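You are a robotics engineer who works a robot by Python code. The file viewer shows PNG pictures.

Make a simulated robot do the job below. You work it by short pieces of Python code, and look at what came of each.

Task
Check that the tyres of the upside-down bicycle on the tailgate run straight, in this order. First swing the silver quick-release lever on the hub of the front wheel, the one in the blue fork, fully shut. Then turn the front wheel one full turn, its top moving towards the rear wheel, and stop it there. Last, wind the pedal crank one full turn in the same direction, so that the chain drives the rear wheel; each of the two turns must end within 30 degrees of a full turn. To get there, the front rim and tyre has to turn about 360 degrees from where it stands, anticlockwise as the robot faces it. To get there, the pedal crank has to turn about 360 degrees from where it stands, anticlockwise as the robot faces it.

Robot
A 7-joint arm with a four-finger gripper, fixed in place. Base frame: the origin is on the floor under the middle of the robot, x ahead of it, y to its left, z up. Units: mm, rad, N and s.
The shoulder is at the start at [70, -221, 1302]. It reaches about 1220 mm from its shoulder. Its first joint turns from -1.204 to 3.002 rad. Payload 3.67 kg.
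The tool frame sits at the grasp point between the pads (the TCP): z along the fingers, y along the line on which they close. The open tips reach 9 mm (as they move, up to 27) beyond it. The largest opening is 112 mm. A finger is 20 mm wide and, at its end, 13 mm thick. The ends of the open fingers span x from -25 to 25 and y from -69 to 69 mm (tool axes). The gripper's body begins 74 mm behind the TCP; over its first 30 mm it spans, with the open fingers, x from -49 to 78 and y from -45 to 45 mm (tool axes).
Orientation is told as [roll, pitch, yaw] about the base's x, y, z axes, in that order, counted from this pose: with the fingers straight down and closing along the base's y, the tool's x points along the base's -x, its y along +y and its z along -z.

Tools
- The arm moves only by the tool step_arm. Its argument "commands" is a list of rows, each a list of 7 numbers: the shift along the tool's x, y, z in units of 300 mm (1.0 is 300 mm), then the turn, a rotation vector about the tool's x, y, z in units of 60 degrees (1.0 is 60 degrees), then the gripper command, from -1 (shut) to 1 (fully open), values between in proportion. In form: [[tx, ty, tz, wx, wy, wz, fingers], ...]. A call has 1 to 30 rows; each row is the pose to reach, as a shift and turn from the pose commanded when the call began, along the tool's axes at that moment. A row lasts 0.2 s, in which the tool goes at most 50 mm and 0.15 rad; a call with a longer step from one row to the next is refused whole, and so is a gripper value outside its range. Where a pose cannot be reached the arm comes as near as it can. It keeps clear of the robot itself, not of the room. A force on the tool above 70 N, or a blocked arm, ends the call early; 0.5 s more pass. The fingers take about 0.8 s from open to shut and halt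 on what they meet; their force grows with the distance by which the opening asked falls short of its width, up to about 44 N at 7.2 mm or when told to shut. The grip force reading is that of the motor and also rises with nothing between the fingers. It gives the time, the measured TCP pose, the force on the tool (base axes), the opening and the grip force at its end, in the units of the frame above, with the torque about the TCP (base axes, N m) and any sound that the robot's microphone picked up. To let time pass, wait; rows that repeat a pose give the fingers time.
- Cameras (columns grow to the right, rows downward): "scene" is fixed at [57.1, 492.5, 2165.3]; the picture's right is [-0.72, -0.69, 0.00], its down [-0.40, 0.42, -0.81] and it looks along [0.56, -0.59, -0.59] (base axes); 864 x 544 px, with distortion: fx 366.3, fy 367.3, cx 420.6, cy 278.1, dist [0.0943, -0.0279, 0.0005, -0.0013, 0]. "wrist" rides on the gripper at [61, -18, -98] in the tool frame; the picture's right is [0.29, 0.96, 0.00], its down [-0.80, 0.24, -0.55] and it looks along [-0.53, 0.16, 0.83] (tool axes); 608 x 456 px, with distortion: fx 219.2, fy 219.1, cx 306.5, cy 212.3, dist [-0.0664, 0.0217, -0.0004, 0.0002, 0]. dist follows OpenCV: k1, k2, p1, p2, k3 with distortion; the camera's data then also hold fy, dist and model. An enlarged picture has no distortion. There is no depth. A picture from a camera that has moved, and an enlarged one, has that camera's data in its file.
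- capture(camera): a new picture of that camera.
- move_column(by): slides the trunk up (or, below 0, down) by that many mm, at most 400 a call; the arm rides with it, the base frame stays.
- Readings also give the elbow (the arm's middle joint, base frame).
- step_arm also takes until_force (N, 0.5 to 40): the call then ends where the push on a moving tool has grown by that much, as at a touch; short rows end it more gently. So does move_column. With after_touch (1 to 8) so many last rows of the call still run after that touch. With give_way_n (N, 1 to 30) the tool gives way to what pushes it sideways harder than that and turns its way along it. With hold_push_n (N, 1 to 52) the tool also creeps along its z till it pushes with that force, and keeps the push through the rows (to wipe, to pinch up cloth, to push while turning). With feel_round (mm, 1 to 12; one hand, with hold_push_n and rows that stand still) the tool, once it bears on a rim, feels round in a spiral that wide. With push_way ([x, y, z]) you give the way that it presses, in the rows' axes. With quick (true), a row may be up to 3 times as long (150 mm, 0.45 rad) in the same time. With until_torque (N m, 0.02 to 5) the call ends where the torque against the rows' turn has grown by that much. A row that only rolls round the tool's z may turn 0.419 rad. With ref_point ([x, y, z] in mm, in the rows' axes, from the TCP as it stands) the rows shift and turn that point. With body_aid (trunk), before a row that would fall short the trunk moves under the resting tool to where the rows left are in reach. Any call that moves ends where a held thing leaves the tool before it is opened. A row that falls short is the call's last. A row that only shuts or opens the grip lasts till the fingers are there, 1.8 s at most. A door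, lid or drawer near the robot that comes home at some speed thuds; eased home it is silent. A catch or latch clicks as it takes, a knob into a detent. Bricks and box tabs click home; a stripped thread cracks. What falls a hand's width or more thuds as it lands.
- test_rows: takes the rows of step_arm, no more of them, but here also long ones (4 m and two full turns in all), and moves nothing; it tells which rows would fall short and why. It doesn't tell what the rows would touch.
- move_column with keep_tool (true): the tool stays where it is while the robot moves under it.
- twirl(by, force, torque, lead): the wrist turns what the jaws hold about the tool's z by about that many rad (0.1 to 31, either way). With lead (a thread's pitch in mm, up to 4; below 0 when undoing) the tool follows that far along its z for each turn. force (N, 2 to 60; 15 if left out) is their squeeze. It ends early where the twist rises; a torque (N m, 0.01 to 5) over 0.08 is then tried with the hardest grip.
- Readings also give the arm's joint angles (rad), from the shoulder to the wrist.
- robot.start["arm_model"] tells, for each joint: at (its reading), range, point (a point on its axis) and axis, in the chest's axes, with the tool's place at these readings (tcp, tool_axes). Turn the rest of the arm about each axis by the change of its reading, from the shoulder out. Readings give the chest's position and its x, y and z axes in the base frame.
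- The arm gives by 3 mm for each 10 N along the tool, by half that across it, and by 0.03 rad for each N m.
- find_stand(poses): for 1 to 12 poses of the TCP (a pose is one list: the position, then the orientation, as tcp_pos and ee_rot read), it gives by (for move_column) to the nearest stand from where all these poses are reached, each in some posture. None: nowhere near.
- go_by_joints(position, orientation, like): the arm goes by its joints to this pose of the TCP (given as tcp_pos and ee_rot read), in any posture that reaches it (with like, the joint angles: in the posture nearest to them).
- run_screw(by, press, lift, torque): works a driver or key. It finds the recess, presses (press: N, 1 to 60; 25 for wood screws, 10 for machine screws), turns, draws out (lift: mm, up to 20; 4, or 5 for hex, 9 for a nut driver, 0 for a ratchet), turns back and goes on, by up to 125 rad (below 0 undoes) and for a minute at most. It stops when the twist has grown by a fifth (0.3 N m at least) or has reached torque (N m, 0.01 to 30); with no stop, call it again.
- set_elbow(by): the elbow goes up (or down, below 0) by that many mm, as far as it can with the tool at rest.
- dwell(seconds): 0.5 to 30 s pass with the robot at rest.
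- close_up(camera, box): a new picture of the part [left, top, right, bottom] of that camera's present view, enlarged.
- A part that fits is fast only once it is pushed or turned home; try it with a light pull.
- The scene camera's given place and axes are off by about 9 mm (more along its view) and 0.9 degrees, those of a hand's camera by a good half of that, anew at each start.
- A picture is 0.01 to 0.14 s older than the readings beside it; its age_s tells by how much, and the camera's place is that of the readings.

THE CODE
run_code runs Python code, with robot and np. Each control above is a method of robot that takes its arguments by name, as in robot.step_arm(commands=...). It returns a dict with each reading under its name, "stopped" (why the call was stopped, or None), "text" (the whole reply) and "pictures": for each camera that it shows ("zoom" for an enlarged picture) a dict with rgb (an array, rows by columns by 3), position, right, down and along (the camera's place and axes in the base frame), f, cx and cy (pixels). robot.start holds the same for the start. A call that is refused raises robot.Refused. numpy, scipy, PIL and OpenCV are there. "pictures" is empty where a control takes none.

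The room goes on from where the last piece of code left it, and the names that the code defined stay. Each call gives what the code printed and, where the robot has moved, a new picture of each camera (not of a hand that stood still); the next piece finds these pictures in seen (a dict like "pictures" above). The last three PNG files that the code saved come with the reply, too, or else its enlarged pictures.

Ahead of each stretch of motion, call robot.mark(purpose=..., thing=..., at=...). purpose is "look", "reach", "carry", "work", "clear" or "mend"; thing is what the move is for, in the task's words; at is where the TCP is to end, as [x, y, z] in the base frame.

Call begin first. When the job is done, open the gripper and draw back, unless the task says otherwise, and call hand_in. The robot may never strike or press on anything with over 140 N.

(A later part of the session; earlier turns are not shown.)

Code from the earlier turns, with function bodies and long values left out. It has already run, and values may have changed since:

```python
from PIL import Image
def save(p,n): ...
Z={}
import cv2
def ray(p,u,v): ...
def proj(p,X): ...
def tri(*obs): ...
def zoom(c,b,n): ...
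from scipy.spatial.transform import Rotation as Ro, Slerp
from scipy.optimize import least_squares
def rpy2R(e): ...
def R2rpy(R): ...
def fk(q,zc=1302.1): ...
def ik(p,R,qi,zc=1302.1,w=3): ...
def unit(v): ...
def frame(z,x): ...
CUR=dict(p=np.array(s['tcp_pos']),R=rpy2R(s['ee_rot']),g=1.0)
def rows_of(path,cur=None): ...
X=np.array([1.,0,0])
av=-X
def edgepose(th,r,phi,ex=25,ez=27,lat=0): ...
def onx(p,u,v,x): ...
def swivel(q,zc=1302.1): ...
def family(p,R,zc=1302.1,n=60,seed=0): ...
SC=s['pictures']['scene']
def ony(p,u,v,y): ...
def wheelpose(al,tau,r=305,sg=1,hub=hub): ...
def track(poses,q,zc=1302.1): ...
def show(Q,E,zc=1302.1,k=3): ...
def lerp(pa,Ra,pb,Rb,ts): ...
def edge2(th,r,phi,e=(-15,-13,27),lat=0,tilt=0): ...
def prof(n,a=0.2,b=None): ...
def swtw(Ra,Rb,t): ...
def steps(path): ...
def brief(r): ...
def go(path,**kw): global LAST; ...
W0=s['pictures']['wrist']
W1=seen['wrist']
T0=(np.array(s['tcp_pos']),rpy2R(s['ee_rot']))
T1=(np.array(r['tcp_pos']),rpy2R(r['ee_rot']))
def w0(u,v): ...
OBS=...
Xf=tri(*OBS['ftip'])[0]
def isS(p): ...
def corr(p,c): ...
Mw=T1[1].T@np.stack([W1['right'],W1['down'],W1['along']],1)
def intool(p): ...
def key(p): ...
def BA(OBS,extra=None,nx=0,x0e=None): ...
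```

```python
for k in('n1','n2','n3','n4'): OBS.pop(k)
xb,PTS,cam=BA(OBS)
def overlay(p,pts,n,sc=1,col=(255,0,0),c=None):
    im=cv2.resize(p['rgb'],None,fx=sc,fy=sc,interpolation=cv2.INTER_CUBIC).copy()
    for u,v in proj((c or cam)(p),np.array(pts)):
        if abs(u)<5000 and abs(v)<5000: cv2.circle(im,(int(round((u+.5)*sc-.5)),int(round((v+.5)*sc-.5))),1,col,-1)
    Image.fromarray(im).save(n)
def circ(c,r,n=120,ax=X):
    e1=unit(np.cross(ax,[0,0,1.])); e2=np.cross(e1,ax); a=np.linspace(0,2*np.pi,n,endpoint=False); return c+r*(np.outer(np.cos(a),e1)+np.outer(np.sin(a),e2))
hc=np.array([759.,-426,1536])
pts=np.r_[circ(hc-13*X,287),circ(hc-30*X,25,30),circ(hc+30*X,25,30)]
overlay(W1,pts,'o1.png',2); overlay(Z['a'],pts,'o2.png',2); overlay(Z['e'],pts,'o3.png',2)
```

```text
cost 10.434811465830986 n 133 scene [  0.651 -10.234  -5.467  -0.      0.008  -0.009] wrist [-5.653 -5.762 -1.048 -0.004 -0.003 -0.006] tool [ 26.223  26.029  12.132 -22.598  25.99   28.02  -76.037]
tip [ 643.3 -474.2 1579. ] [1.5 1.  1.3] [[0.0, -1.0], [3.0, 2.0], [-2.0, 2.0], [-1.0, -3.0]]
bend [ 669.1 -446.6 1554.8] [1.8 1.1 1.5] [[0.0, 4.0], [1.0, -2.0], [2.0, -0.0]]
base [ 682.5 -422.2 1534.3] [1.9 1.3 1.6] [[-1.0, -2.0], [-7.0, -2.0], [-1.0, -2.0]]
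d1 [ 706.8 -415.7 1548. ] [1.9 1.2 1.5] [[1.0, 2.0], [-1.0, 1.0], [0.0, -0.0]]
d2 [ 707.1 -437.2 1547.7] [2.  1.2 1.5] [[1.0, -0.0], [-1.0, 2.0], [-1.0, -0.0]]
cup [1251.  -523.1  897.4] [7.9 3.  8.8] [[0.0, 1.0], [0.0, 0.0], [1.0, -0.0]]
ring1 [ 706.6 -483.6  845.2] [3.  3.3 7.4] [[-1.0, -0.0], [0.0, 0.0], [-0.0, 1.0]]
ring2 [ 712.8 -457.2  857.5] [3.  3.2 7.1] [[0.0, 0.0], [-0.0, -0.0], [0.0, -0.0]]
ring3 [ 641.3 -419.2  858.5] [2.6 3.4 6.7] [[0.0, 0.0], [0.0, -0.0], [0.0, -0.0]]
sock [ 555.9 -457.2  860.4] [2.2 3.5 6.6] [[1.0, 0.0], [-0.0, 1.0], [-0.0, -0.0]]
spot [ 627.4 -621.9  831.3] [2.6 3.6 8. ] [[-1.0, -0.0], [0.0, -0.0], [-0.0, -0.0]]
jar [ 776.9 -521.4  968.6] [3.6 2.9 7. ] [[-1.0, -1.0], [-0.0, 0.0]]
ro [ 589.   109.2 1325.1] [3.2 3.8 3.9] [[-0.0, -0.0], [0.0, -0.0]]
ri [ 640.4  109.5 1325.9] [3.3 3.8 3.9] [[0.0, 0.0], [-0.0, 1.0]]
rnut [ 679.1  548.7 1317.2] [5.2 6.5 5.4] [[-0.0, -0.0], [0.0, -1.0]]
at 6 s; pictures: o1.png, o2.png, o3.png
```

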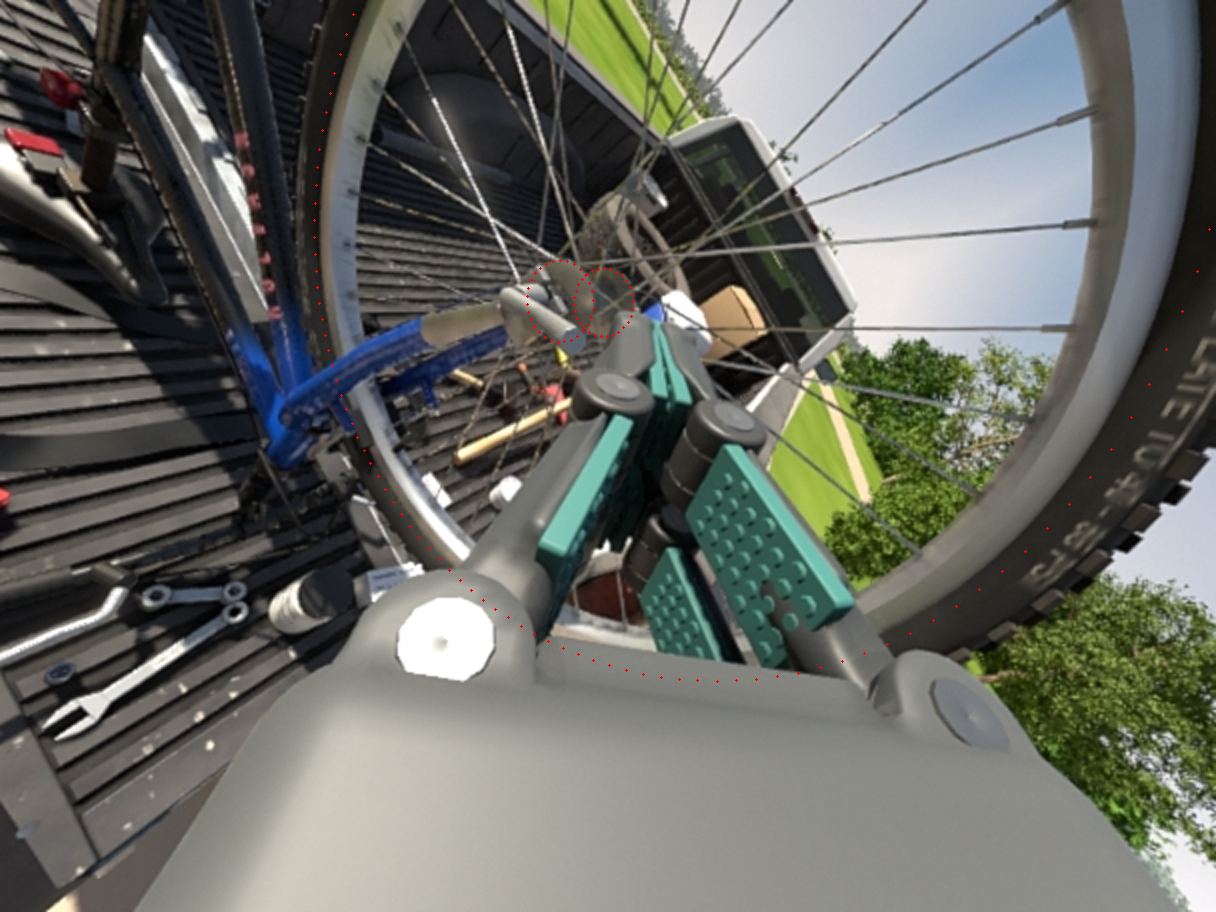

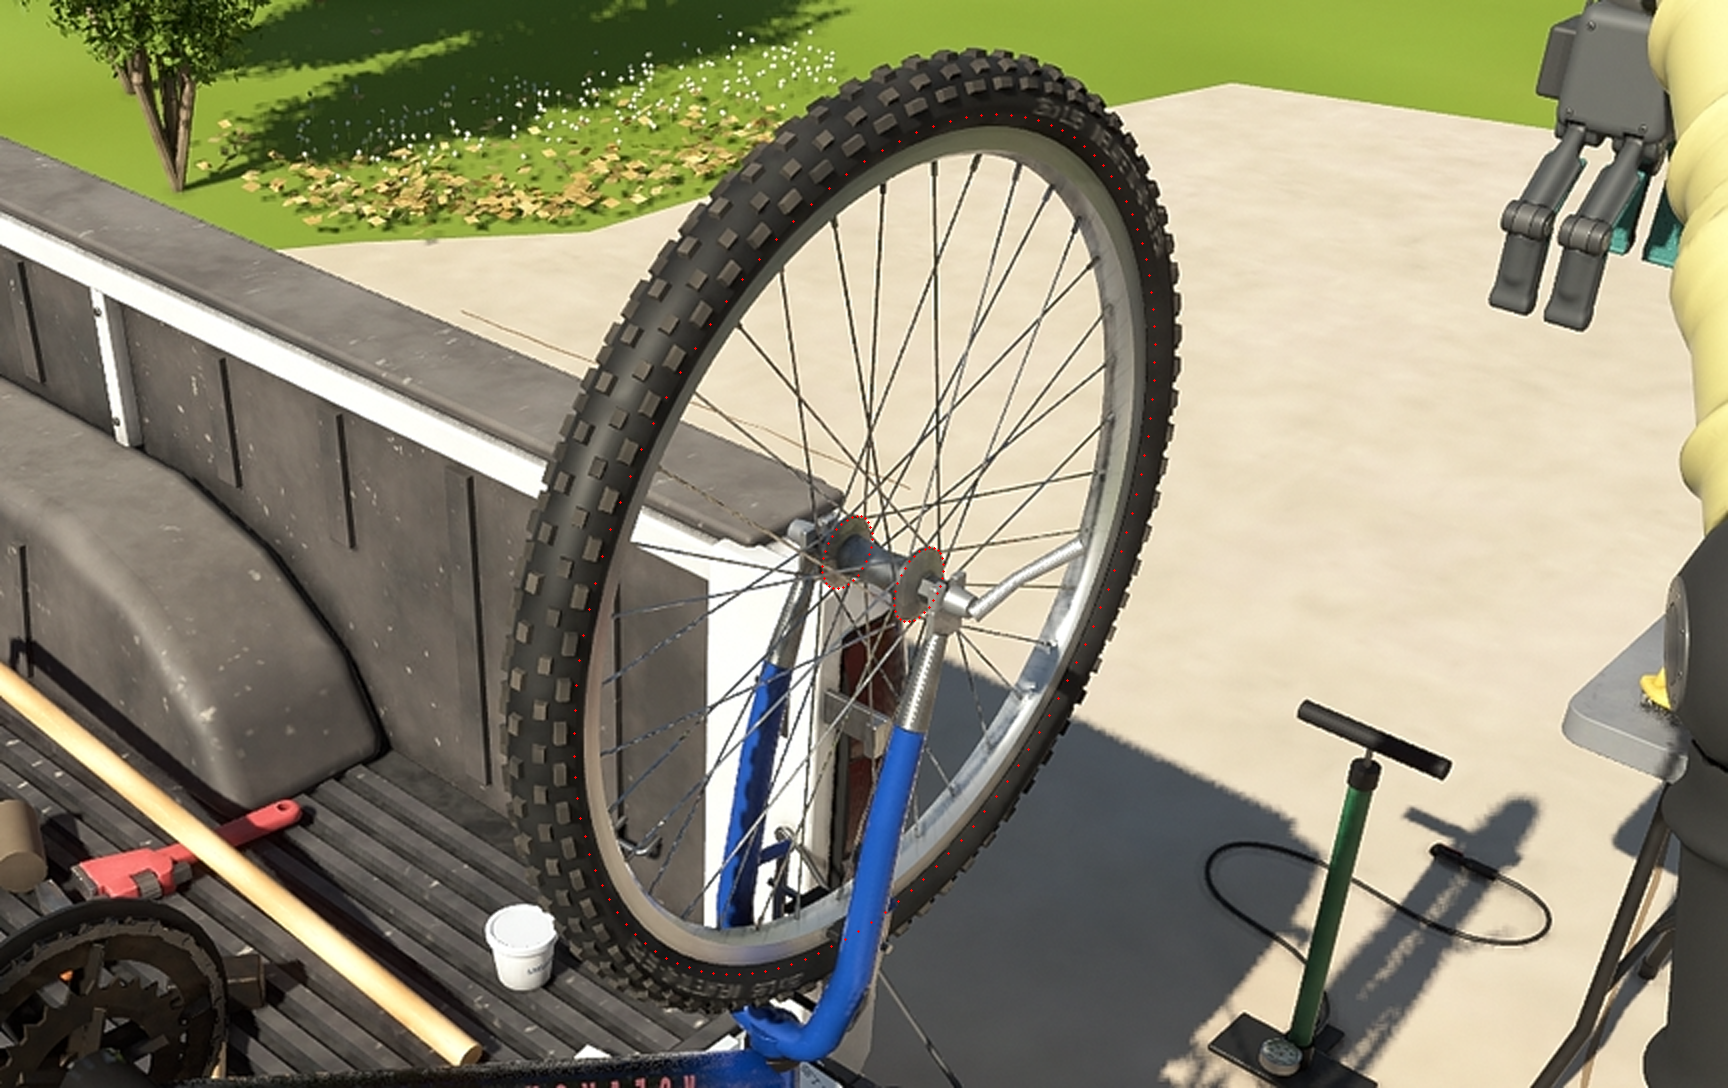

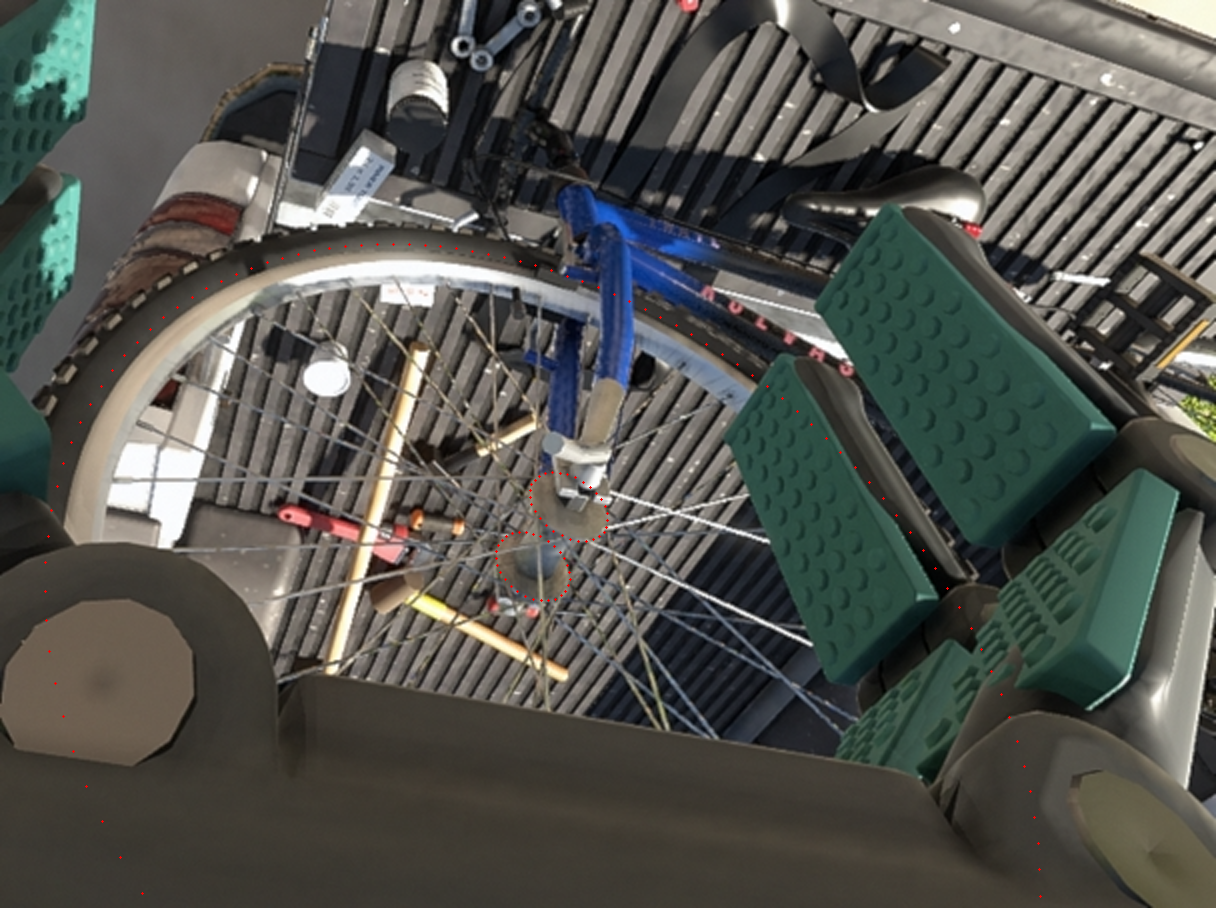

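```python
CUR['p']=CUR['p']+np.array([-.8,1.4,.4])
piv=np.array([683.,-425.8,1537.2]); sv=unit([0,52.0,-44.7]); hv=np.cross(X,sv)
def edge2(th,r,phi,e=(-15,-13,26),lat=0,tilt=-10):
    th,phi,tilt=np.radians([th,phi,tilt]); z=-av*np.cos(phi)+sv*np.sin(phi); z=z*np.cos(tilt)-hv*np.sin(tilt); R=frame(z,hv)
    E=piv+r*(sv*np.cos(th)+av*np.sin(th))+lat*hv
    return E-R@np.array(e,float),R
p1,R1=edge2(173,63,30)
for nm in('tip','bend','base'): print(nm,(R1.T@(PTS[nm]-p1)).round(1),(CUR['R'].T@(PTS[nm]-CUR['p'])).round(1))
ts=prof(8,.25,.45)
path=[(CUR['p']+(p1-CUR['p'])*t,swtw(CUR['R'],R1,t),-1) for t in ts]
print([(R.T@(PTS['tip']-p)).round(0).tolist() for p,R,g in path])
robot.mark(purpose='reach',thing='silver quick-release lever',at=p1.tolist())
r=go(path)
zoom('wrist',[230,110,400,240],'z1'); zoom('scene',[440,205,520,260],'z2')
```

```text
tip [ -9.9 -27.8  -2. ] [ -8.8 -20.3  71.1]
bend [-17.3 -46.7  38.1] [-17.6 -39.1 110.9]
base [-21.7 -67.5  65.2] [-23.1 -59.9 137.8]
[[-9.0, -21.0, 68.0], [-9.0, -22.0, 57.0], [-9.0, -23.0, 43.0], [-9.0, -24.0, 29.0], [-9.0, -26.0, 15.0], [-10.0, -27.0, 6.0], [-10.0, -28.0, -0.0], [-10.0, -28.0, -2.0]]
{'stopped': None, 'time': 7.7, 'tcp_pos': [657.8, -484.6, 1603.2], 'ee_rot': [1.252, 0.933, -1.314], 'ft_force': [-0.2, -1.2, -0.5], 'torque': [0.01, 0.0, 0.02], 'grip_width': 0.1, 'grip_force': 35.4, 'joint angles': [2.796, -0.141, -1.031, 1.892, 1.758, -1.585, 0.588], 'elbow': [265.5, -178.5, 1785.1], 'chest position': [0.1, -0.4, 1301.6]}
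{"joints allow a turn about the tool's z of": [2.443, -3.491]}
off [0.4 1.2 0.9] [ 0.001 -0.003 -0.002]
at 8 s; pictures: scene, wrist, z1.png, z2.png
```

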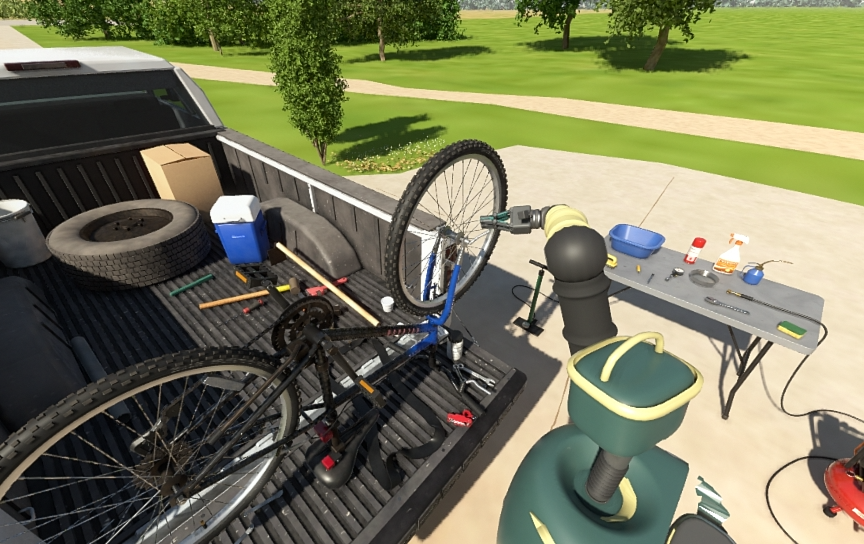

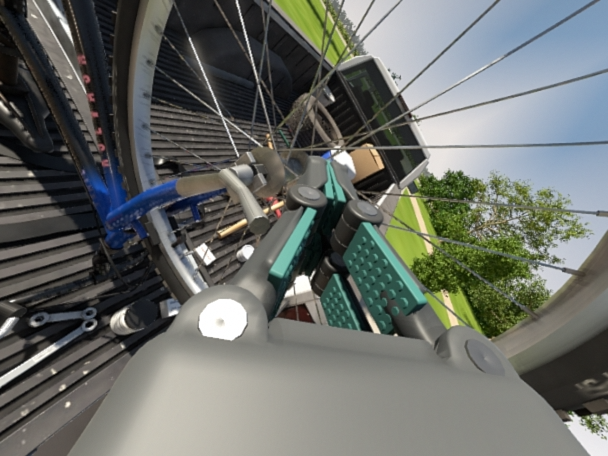

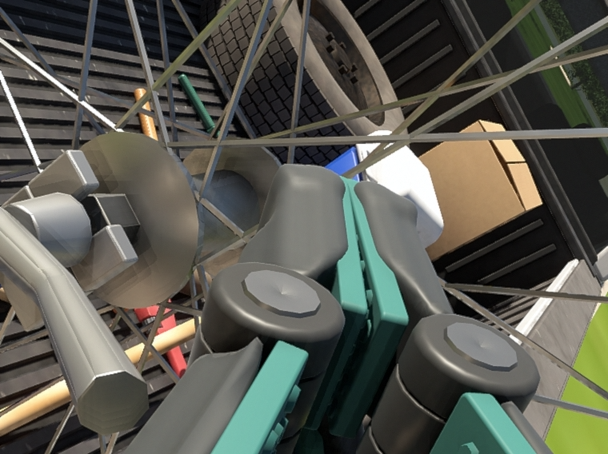

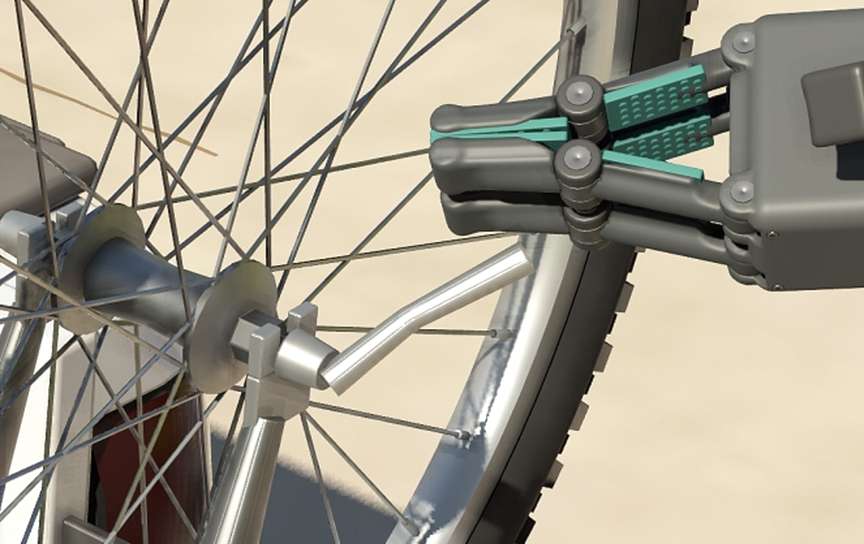

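```python
T2=(np.array(r['tcp_pos']),rpy2R(r['ee_rot'])); W2=seen['wrist']
OBS['tip']+=[(Z['z1'],112,403),(Z['z2'],527,262)]
OBS['d1']+=[(Z['z1'],83,171)]; OBS['d2']+=[(Z['z1'],122,245)]
xb,PTS,cam=BA(OBS)
print('tip in tool',T2[1].T@(PTS['tip']-T2[0]))
CUR['p']=CUR['p']+np.array([.2,.6,.5])
def swing(th):
    r_=63+19*np.clip((60-th)/40,0,1); return edge2(th,r_,20+10*np.clip((th-20)/150,0,1),lat=4*np.clip((th-90)/50,0,1))
ths=np.linspace(173,22,27)[1:]
path=[(*swing(t),-1) for t in ths]
pe,Re=path[-1][:2]
print(steps(path),robot.test_rows(commands=rows_of(path+[(pe+X*20,Re,-1),(pe+X*40,Re,-1)]))['text'])
```

```text
cost 12.030869959721578 n 147 scene [ -0.194 -10.23   -6.619  -0.      0.008  -0.008] wrist [-5.768 -5.763 -1.292 -0.005 -0.003 -0.005] tool [ 26.316  25.941  12.187 -22.482  25.868  28.181 -76.124]
tip [ 643.4 -474.  1578.9] [1.4 0.8 1.2] [[0.0, -1.0], [4.0, 1.0], [-3.0, 2.0], [-1.0, -2.0], [-0.0, 0.0], [-1.0, -6.0]]
bend [ 669.4 -446.5 1554.9] [1.8 1.  1.5] [[0.0, 4.0], [1.0, -2.0], [2.0, -0.0]]
base [ 682.8 -422.  1534.4] [1.8 1.2 1.6] [[-1.0, -1.0], [-7.0, -2.0], [-1.0, -2.0]]
d1 [ 707.2 -415.7 1548.1] [1.9 1.1 1.4] [[1.0, 1.0], [-1.0, 1.0], [1.0, 1.0], [-0.0, -0.0]]
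d2 [ 707.5 -436.9 1548. ] [1.9 1.  1.4] [[0.0, -0.0], [-1.0, 3.0], [-1.0, -1.0], [-0.0, 1.0]]
cup [1251.8 -523.   897.3] [8.  2.9 8.9] [[0.0, 1.0], [0.0, 0.0], [1.0, -0.0]]
ring1 [ 707.  -483.2  844.9] [3.  3.2 7.5] [[-1.0, -0.0], [0.0, 0.0], [-0.0, 1.0]]
ring2 [ 713.2 -456.8  857.2] [3.  3.1 7.2] [[0.0, 0.0], [-0.0, -0.0], [0.0, -0.0]]
ring3 [ 641.7 -418.7  858.2] [2.6 3.3 6.8] [[0.0, 0.0], [0.0, -0.0], [0.0, -0.0]]
sock [ 556.2 -456.7  860.1] [2.2 3.4 6.7] [[1.0, 0.0], [-0.0, 1.0], [-0.0, -0.0]]
spot [ 627.6 -621.5  831. ] [2.6 3.5 8.1] [[-0.0, -0.0], [0.0, -0.0], [-0.0, -0.0]]
jar [ 777.3 -521.1  968.4] [3.6 2.9 7. ] [[-1.0, -1.0], [-0.0, 0.0]]
ro [ 589.5  110.  1325.3] [3.  3.8 3.9] [[-0.0, -0.0], [0.0, -0.0]]
ri [ 641.   110.3 1326.1] [3.2 3.8 3.9] [[0.0, 0.0], [-0.0, 1.0]]
rnut [ 679.8  549.9 1317.7] [5.  6.6 5.3] [[-0.0, -0.0], [0.0, -1.0]]
tip in tool [-11.196 -27.855  -2.605]
(np.float64(8.527198790526581), 0.006757556847465338) every row is in reach
at 8 s; pictures: scene, wrist
```

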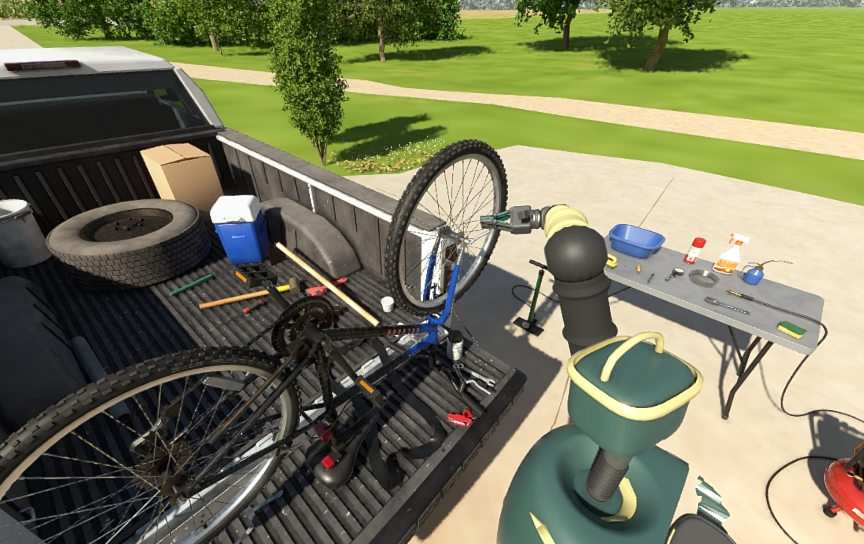

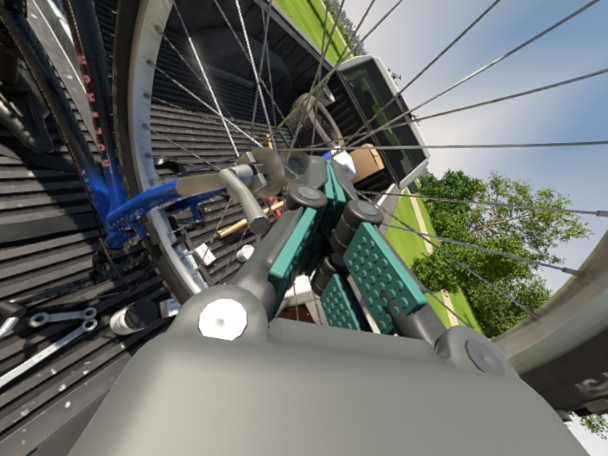

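```python
ths=np.linspace(173,60,21)[1:]
path=[(*swing(t),-1) for t in ths]
robot.mark(purpose='work',thing='silver quick-release lever',at=path[-1][0].tolist())
r=go(path,until_force=20)
zoom('wrist',[200,80,400,230],'z3'); zoom('scene',[440,215,520,275],'z4')
```

```text
{'stopped': None, 'time': 13.3, 'tcp_pos': [608.7, -413.5, 1539.1], 'ee_rot': [1.384, 0.905, -1.302], 'ft_force': [0.2, -0.1, 0.7], 'torque': [-0.03, 0.03, 0.04], 'grip_width': 0.1, 'grip_force': 35.0, 'joint angles': [2.857, -0.271, -0.969, 2.222, 1.911, -1.541, 0.37], 'elbow': [231.1, -109.3, 1785.2], 'chest position': [-0.2, 0.0, 1303.9]}
{"joints allow a turn about the tool's z of": [2.618, 0.0]}
off [ 1.3 -0.9 -0.3] [-0.006 -0.004  0.002]
at 13 s; pictures: scene, wrist, z3.png, z4.png
```

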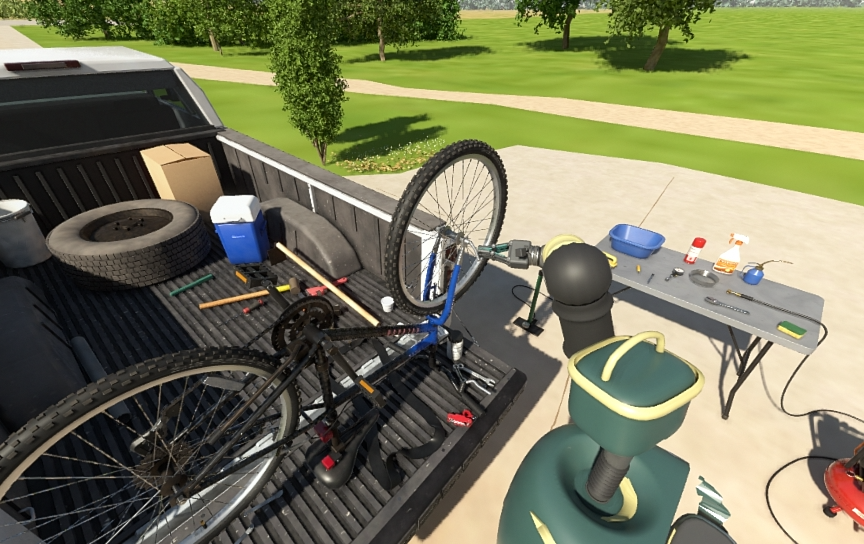

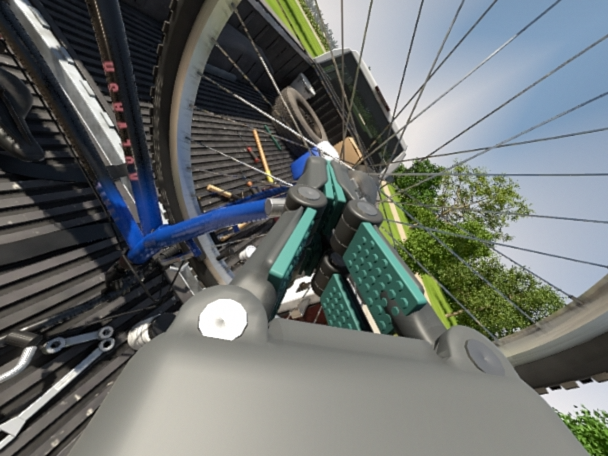

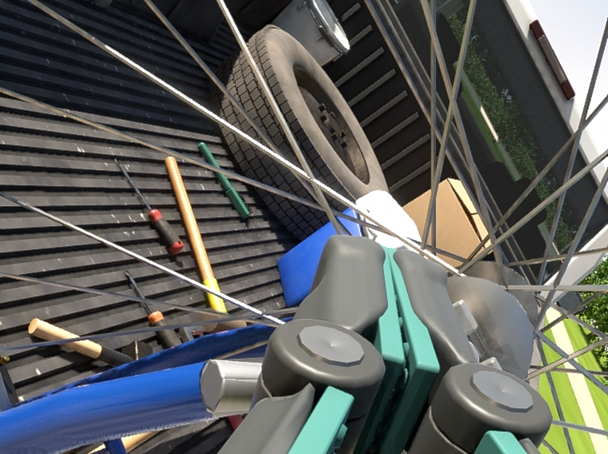

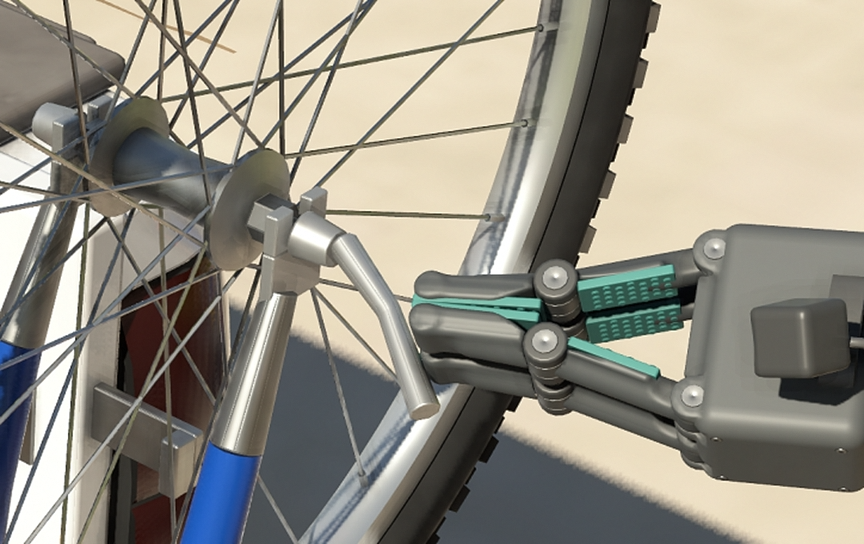

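```python
def onplane(p,u,v,c,n):
    o,d=ray(cam(p),u,v); return o+d*((c-o)@n)/(d@n)
def sa(P): return np.array([(P-piv)@sv,(P-piv)@av]).round(1)
A=[sa(onplane(Z['z2'],u,v,piv,hv)) for u,v in[(331,385),(411,320),(527,262)]]
B=[sa(onplane(Z['z4'],u,v,piv,hv)) for u,v in[(341,244),(387,305),(424,411)]]
print(A,B,[np.degrees(np.arctan2(*(L[j]-L[i])[::-1])).round(1) for L in(A,B) for i,j in[(0,1),(1,2),(0,2)]])
a=np.array(A)@[1,1j]; b=np.array(B)@[1,1j]; w=np.vdot(a-a.mean(),b-b.mean()); w/=abs(w); c=(b.mean()-w*a.mean())/(1-w); print(np.degrees(np.angle(w)),c)
T3=(np.array(r['tcp_pos']),rpy2R(r['ee_rot'])); W3=seen['wrist']
print('lead',sa(T3[0]+T3[1]@[-15,-13,26]),'trail',sa(T3[0]+T3[1]@[-15,13,26]))
```

```text
[array([5.1, 0.9]), array([-27.3,  14.4]), array([-62.1,  41.1])] [array([-1.6, -2.8]), array([12.6, 28. ]), array([43.1, 64.4])] [np.float64(157.4), np.float64(142.5), np.float64(149.1), np.float64(65.2), np.float64(50.0), np.float64(56.4)]
-92.60606873689457 (0.2538742277676198+2.2926849460931975j)
lead [30.9 53.2] trail [ 6.9 43.2]
at 13 s; pictures: none, as the robot has not moved
```

```python
def edge_sa(s_,a_,phi=20): return edge2(np.degrees(np.arctan2(a_,s_)),np.hypot(s_,a_),phi)
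from scipy.interpolate import PchipInterpolator
K=np.array([[31.5,54.6,22.7],[45,50,21.8],[60,43,21],[73,34,20.3],[80,25,20],[83,15,20],[83,5,20],[83,-3,20]])
L=np.r_[0,np.cumsum(np.linalg.norm(np.diff(K[:,:2],axis=0),axis=1))]; ip=PchipInterpolator(L,K)
path=[(*edge_sa(*ip(l)),-1) for l in np.linspace(0,L[-1],25)[1:]]
print(steps(path),robot.test_rows(commands=rows_of(path))['text'])
robot.mark(purpose='work',thing='silver quick-release lever',at=path[-1][0].tolist())
r=go(path,until_force=30)
T4=(np.array(r['tcp_pos']),rpy2R(r['ee_rot'])); print('lead',sa(T4[0]+T4[1]@[-15,-13,26]),'trail',sa(T4[0]+T4[1]@[-15,13,26]))
zoom('wrist',[250,110,450,260],'z5'); zoom('scene',[425,220,505,280],'z6')
```

```text
(np.float64(3.7015378025418415), 0.0040985807012190265) every row is in reach
{'stopped': None, 'time': 18.4, 'tcp_pos': [655.2, -370.8, 1509.2], 'ee_rot': [1.42, 0.904, -1.309], 'ft_force': [-20.1, 7.2, 3.4], 'torque': [0.05, 0.18, 0.02], 'grip_width': 0.1, 'grip_force': 34.8, 'joint angles': [2.866, -0.264, -0.787, 2.241, 2.056, -1.396, 0.288], 'elbow': [231.6, -110.5, 1783.3], 'chest position': [-3.0, 1.3, 1302.2]}
{"joints allow a turn about the tool's z of": [2.793, 0.0]}
off [-8.7  2.   4.1] [-0.001  0.005  0.001]
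lead [81.9  5.9] trail [57.5 -3.1]
at 18 s; pictures: scene, wrist, z5.png, z6.png
```

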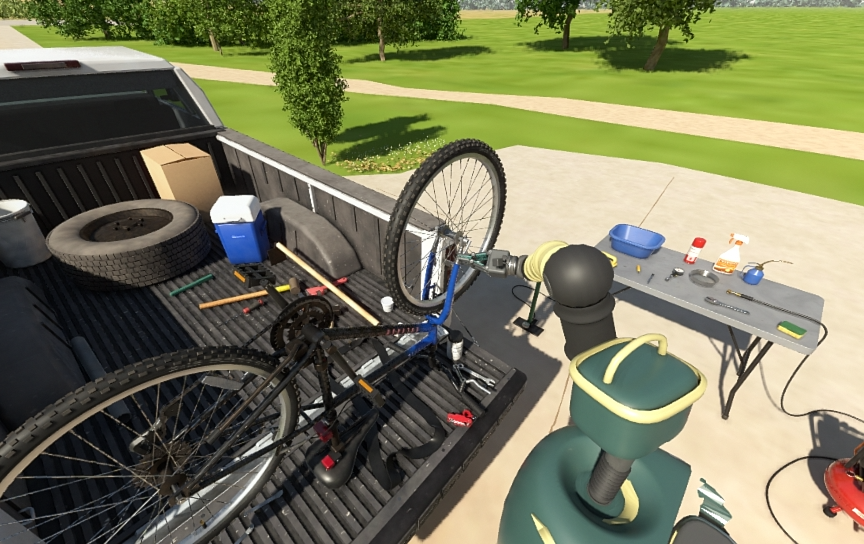

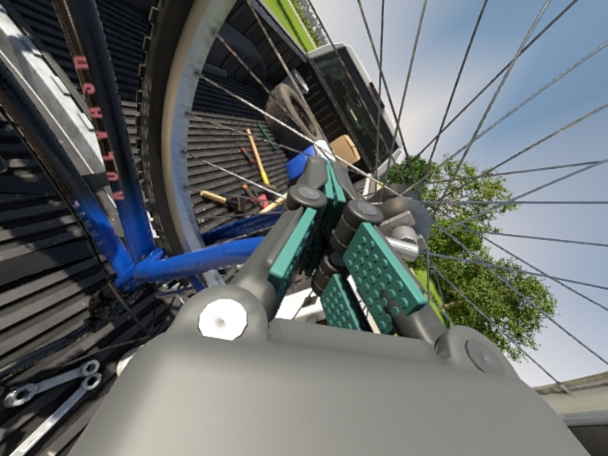

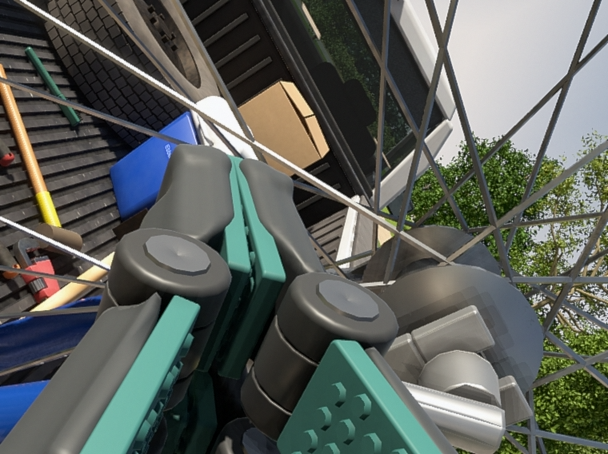

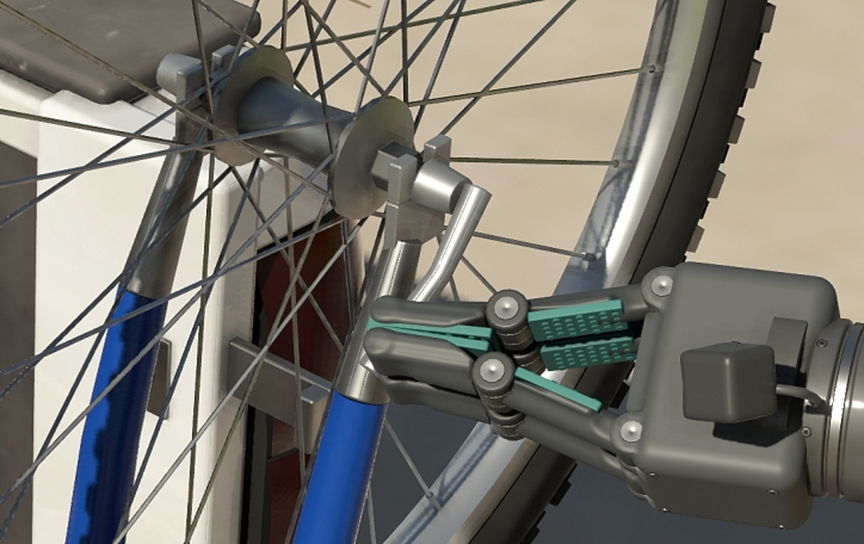

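```python
zoom('scene',[445,235,485,262],'z7')
C=[sa(onplane(Z['z6'],u,v,piv,hv)) for u,v in[(479,190),(441,274)]]; print(C,np.degrees(np.arctan2(*(C[1]-C[0])[::-1])))
print(proj(cam(Z['z6']),[PTS['d1'],PTS['d2']]))
print(r['text'])
```

```text
[array([-5.2, -3.8]), array([30.5,  1.4])] 8.287322836302275
[[415.247 166.866]
 [449.051 147.201]]
time: 18.4
tcp_pos: [655.2, -370.8, 1509.2]
ee_rot: [1.42, 0.904, -1.309]
ft_force: [-20.1, 7.2, 3.4]
torque: [0.05, 0.18, 0.02]
grip_width: 0.1
grip_force: 34.8
joint angles: [2.866, -0.264, -0.787, 2.241, 2.056, -1.396, 0.288]
elbow: [231.6, -110.5, 1783.3]
joints allow a turn about the tool's z of: [2.793, 0.0]
trunk travel left (down, up): [-750.0, 90.0]
chest position: [-3.0, 1.3, 1302.2]
chest axes: [[1.0, -0.0001, 0.0023], [0.0001, 1.0, -0.001], [-0.0023, 0.001, 1.0]]
at 18 s; pictures: z7.png
```

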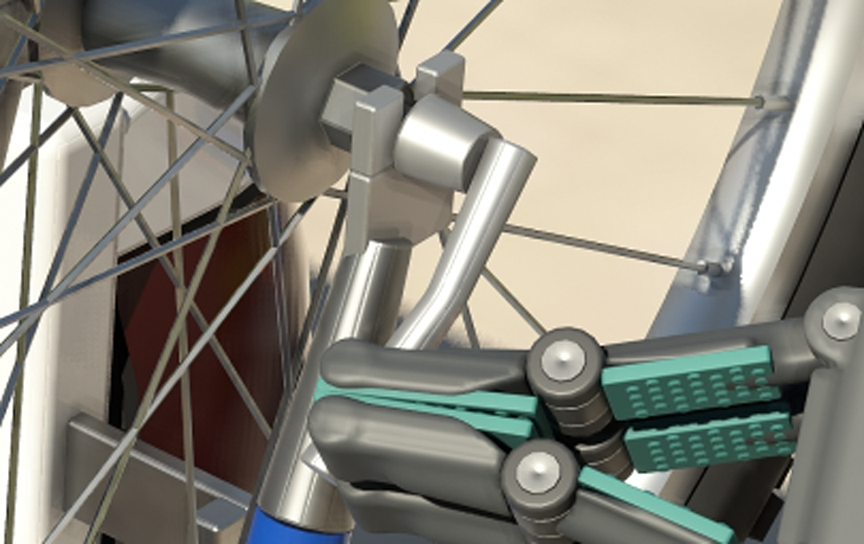

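```python
def shift(pa,pb,u,v,h=28,m=40):
    a=cv2.cvtColor(pa['rgb'],cv2.COLOR_RGB2GRAY).astype(np.float32); b=cv2.cvtColor(pb['rgb'],cv2.COLOR_RGB2GRAY).astype(np.float32)
    t=a[v-h:v+h,u-h:u+h]; y0,x0=max(v-h-m,0),max(u-h-m,0); w=b[y0:v+h+m,x0:u+h+m]; c=cv2.matchTemplate(w,t,cv2.TM_CCOEFF_NORMED); _,mx,_,l=cv2.minMaxLoc(c)
    return (l[0]+x0-(u-h),l[1]+y0-(v-h),round(mx,2))
zoom('scene',[425,315,515,430],'q2'); zoom('scene',[440,135,515,215],'s2'); zoom('scene',[300,325,400,415],'j2'); zoom('scene',[0,300,340,544],'f2')
print('grip end',shift(Z['q'],Z['q2'],470,450,20),'far grip',shift(Z['q'],Z['q2'],70,150,20),'stem',shift(Z['q'],Z['q2'],252,220,20),'head',shift(Z['q'],Z['q2'],255,100,20),'text',shift(Z['q'],Z['q2'],120,80,20))
print('tyre top',shift(Z['s'],Z['s2'],490,110),shift(Z['s'],Z['s2'],120,220),shift(Z['s'],Z['s2'],595,240))
print('BB',shift(Z['j'],Z['j2'],297,125),'pedal',shift(Z['j'],Z['j2'],531,373))
print('rear',shift(Z['f'],Z['f2'],452,441,15),'saddle',shift(Z['f'],Z['f2'],768,370,15),'refl',shift(Z['f'],Z['f2'],530,187,25))
save(Z['q2'],'q2.png');save(Z['s2'],'s2.png');save(Z['f2'],'f2.png')
```

```text
grip end (0, -2, 0.99) far grip (0, 0, 0.98) stem (-1, -1, 0.88) head (-2, -2, 0.92) text (-3, -2, 0.9)
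tyre top (-14, -6, 0.96) (-16, -4, 0.98) (-11, -6, 0.97)
BB (-8, -5, 0.94) pedal (-7, -5, 0.99)
rear (-2, -2, 0.95) saddle (0, -1, 0.93) refl (-3, -2, 0.91)
at 18 s; pictures: q2.png, s2.png, f2.png
```

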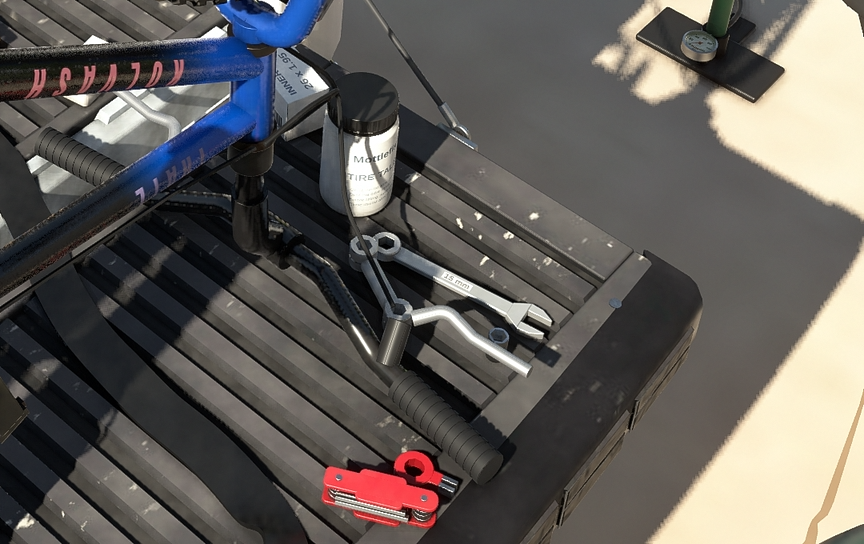

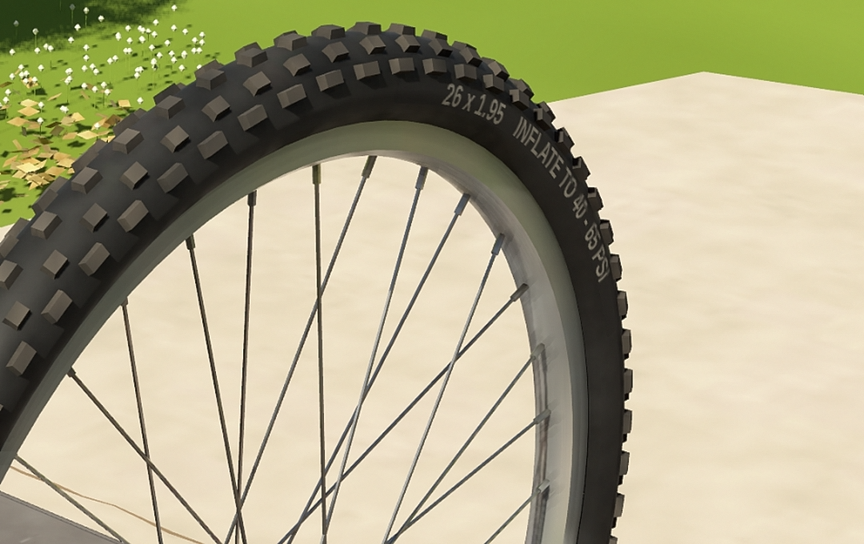

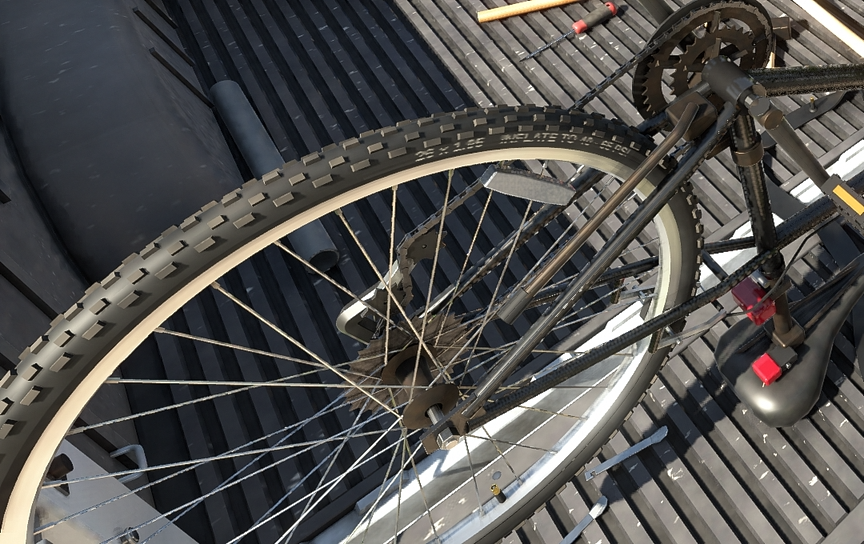

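```python
pa,Ra=CUR['p'].copy(),CUR['R'].copy()
back=unit(-X*1.0-0.35*sv-0.15*hv)
ds=[3,6,9,12,15,19,25,34,46,58,67,72]
path=[(pa+(-X*min(d,19))+back*max(d-19,0),Ra,-1) for d in ds]
print(robot.test_rows(commands=rows_of(path))['text'])
robot.mark(purpose='clear',thing='silver quick-release lever',at=path[-1][0].tolist())
r=go(path)
zoom('scene',[440,228,490,268],'z8'); zoom('wrist',[280,150,420,260],'z9')
zoom('scene',[440,135,515,215],'s3'); print('tyre top',shift(Z['s'],Z['s3'],490,110),shift(Z['s'],Z['s3'],120,220),shift(Z['s'],Z['s3'],595,240))
```

```text
every row is in reach
{'stopped': None, 'time': 21.3, 'tcp_pos': [596.3, -392.7, 1511.4], 'ee_rot': [1.427, 0.901, -1.307], 'ft_force': [0.0, -0.6, -0.7], 'torque': [0.0, 0.01, 0.0], 'grip_width': 0.1, 'grip_force': 35.2, 'joint angles': [2.93, -0.25, -0.869, 2.32, 1.96, -1.45, 0.257], 'elbow': [201.6, -120.6, 1797.8], 'chest position': [-0.4, 0.2, 1302.7]}
{"joints allow a turn about the tool's z of": [2.618, -0.175]}
off [ 0.9 -2.   0.6] [-0.003  0.    -0.002]
tyre top (-1, 0, 0.98) (-1, 1, 0.99) (0, 0, 0.97)
at 21 s; pictures: scene, wrist, z8.png, z9.png, s3.png
```

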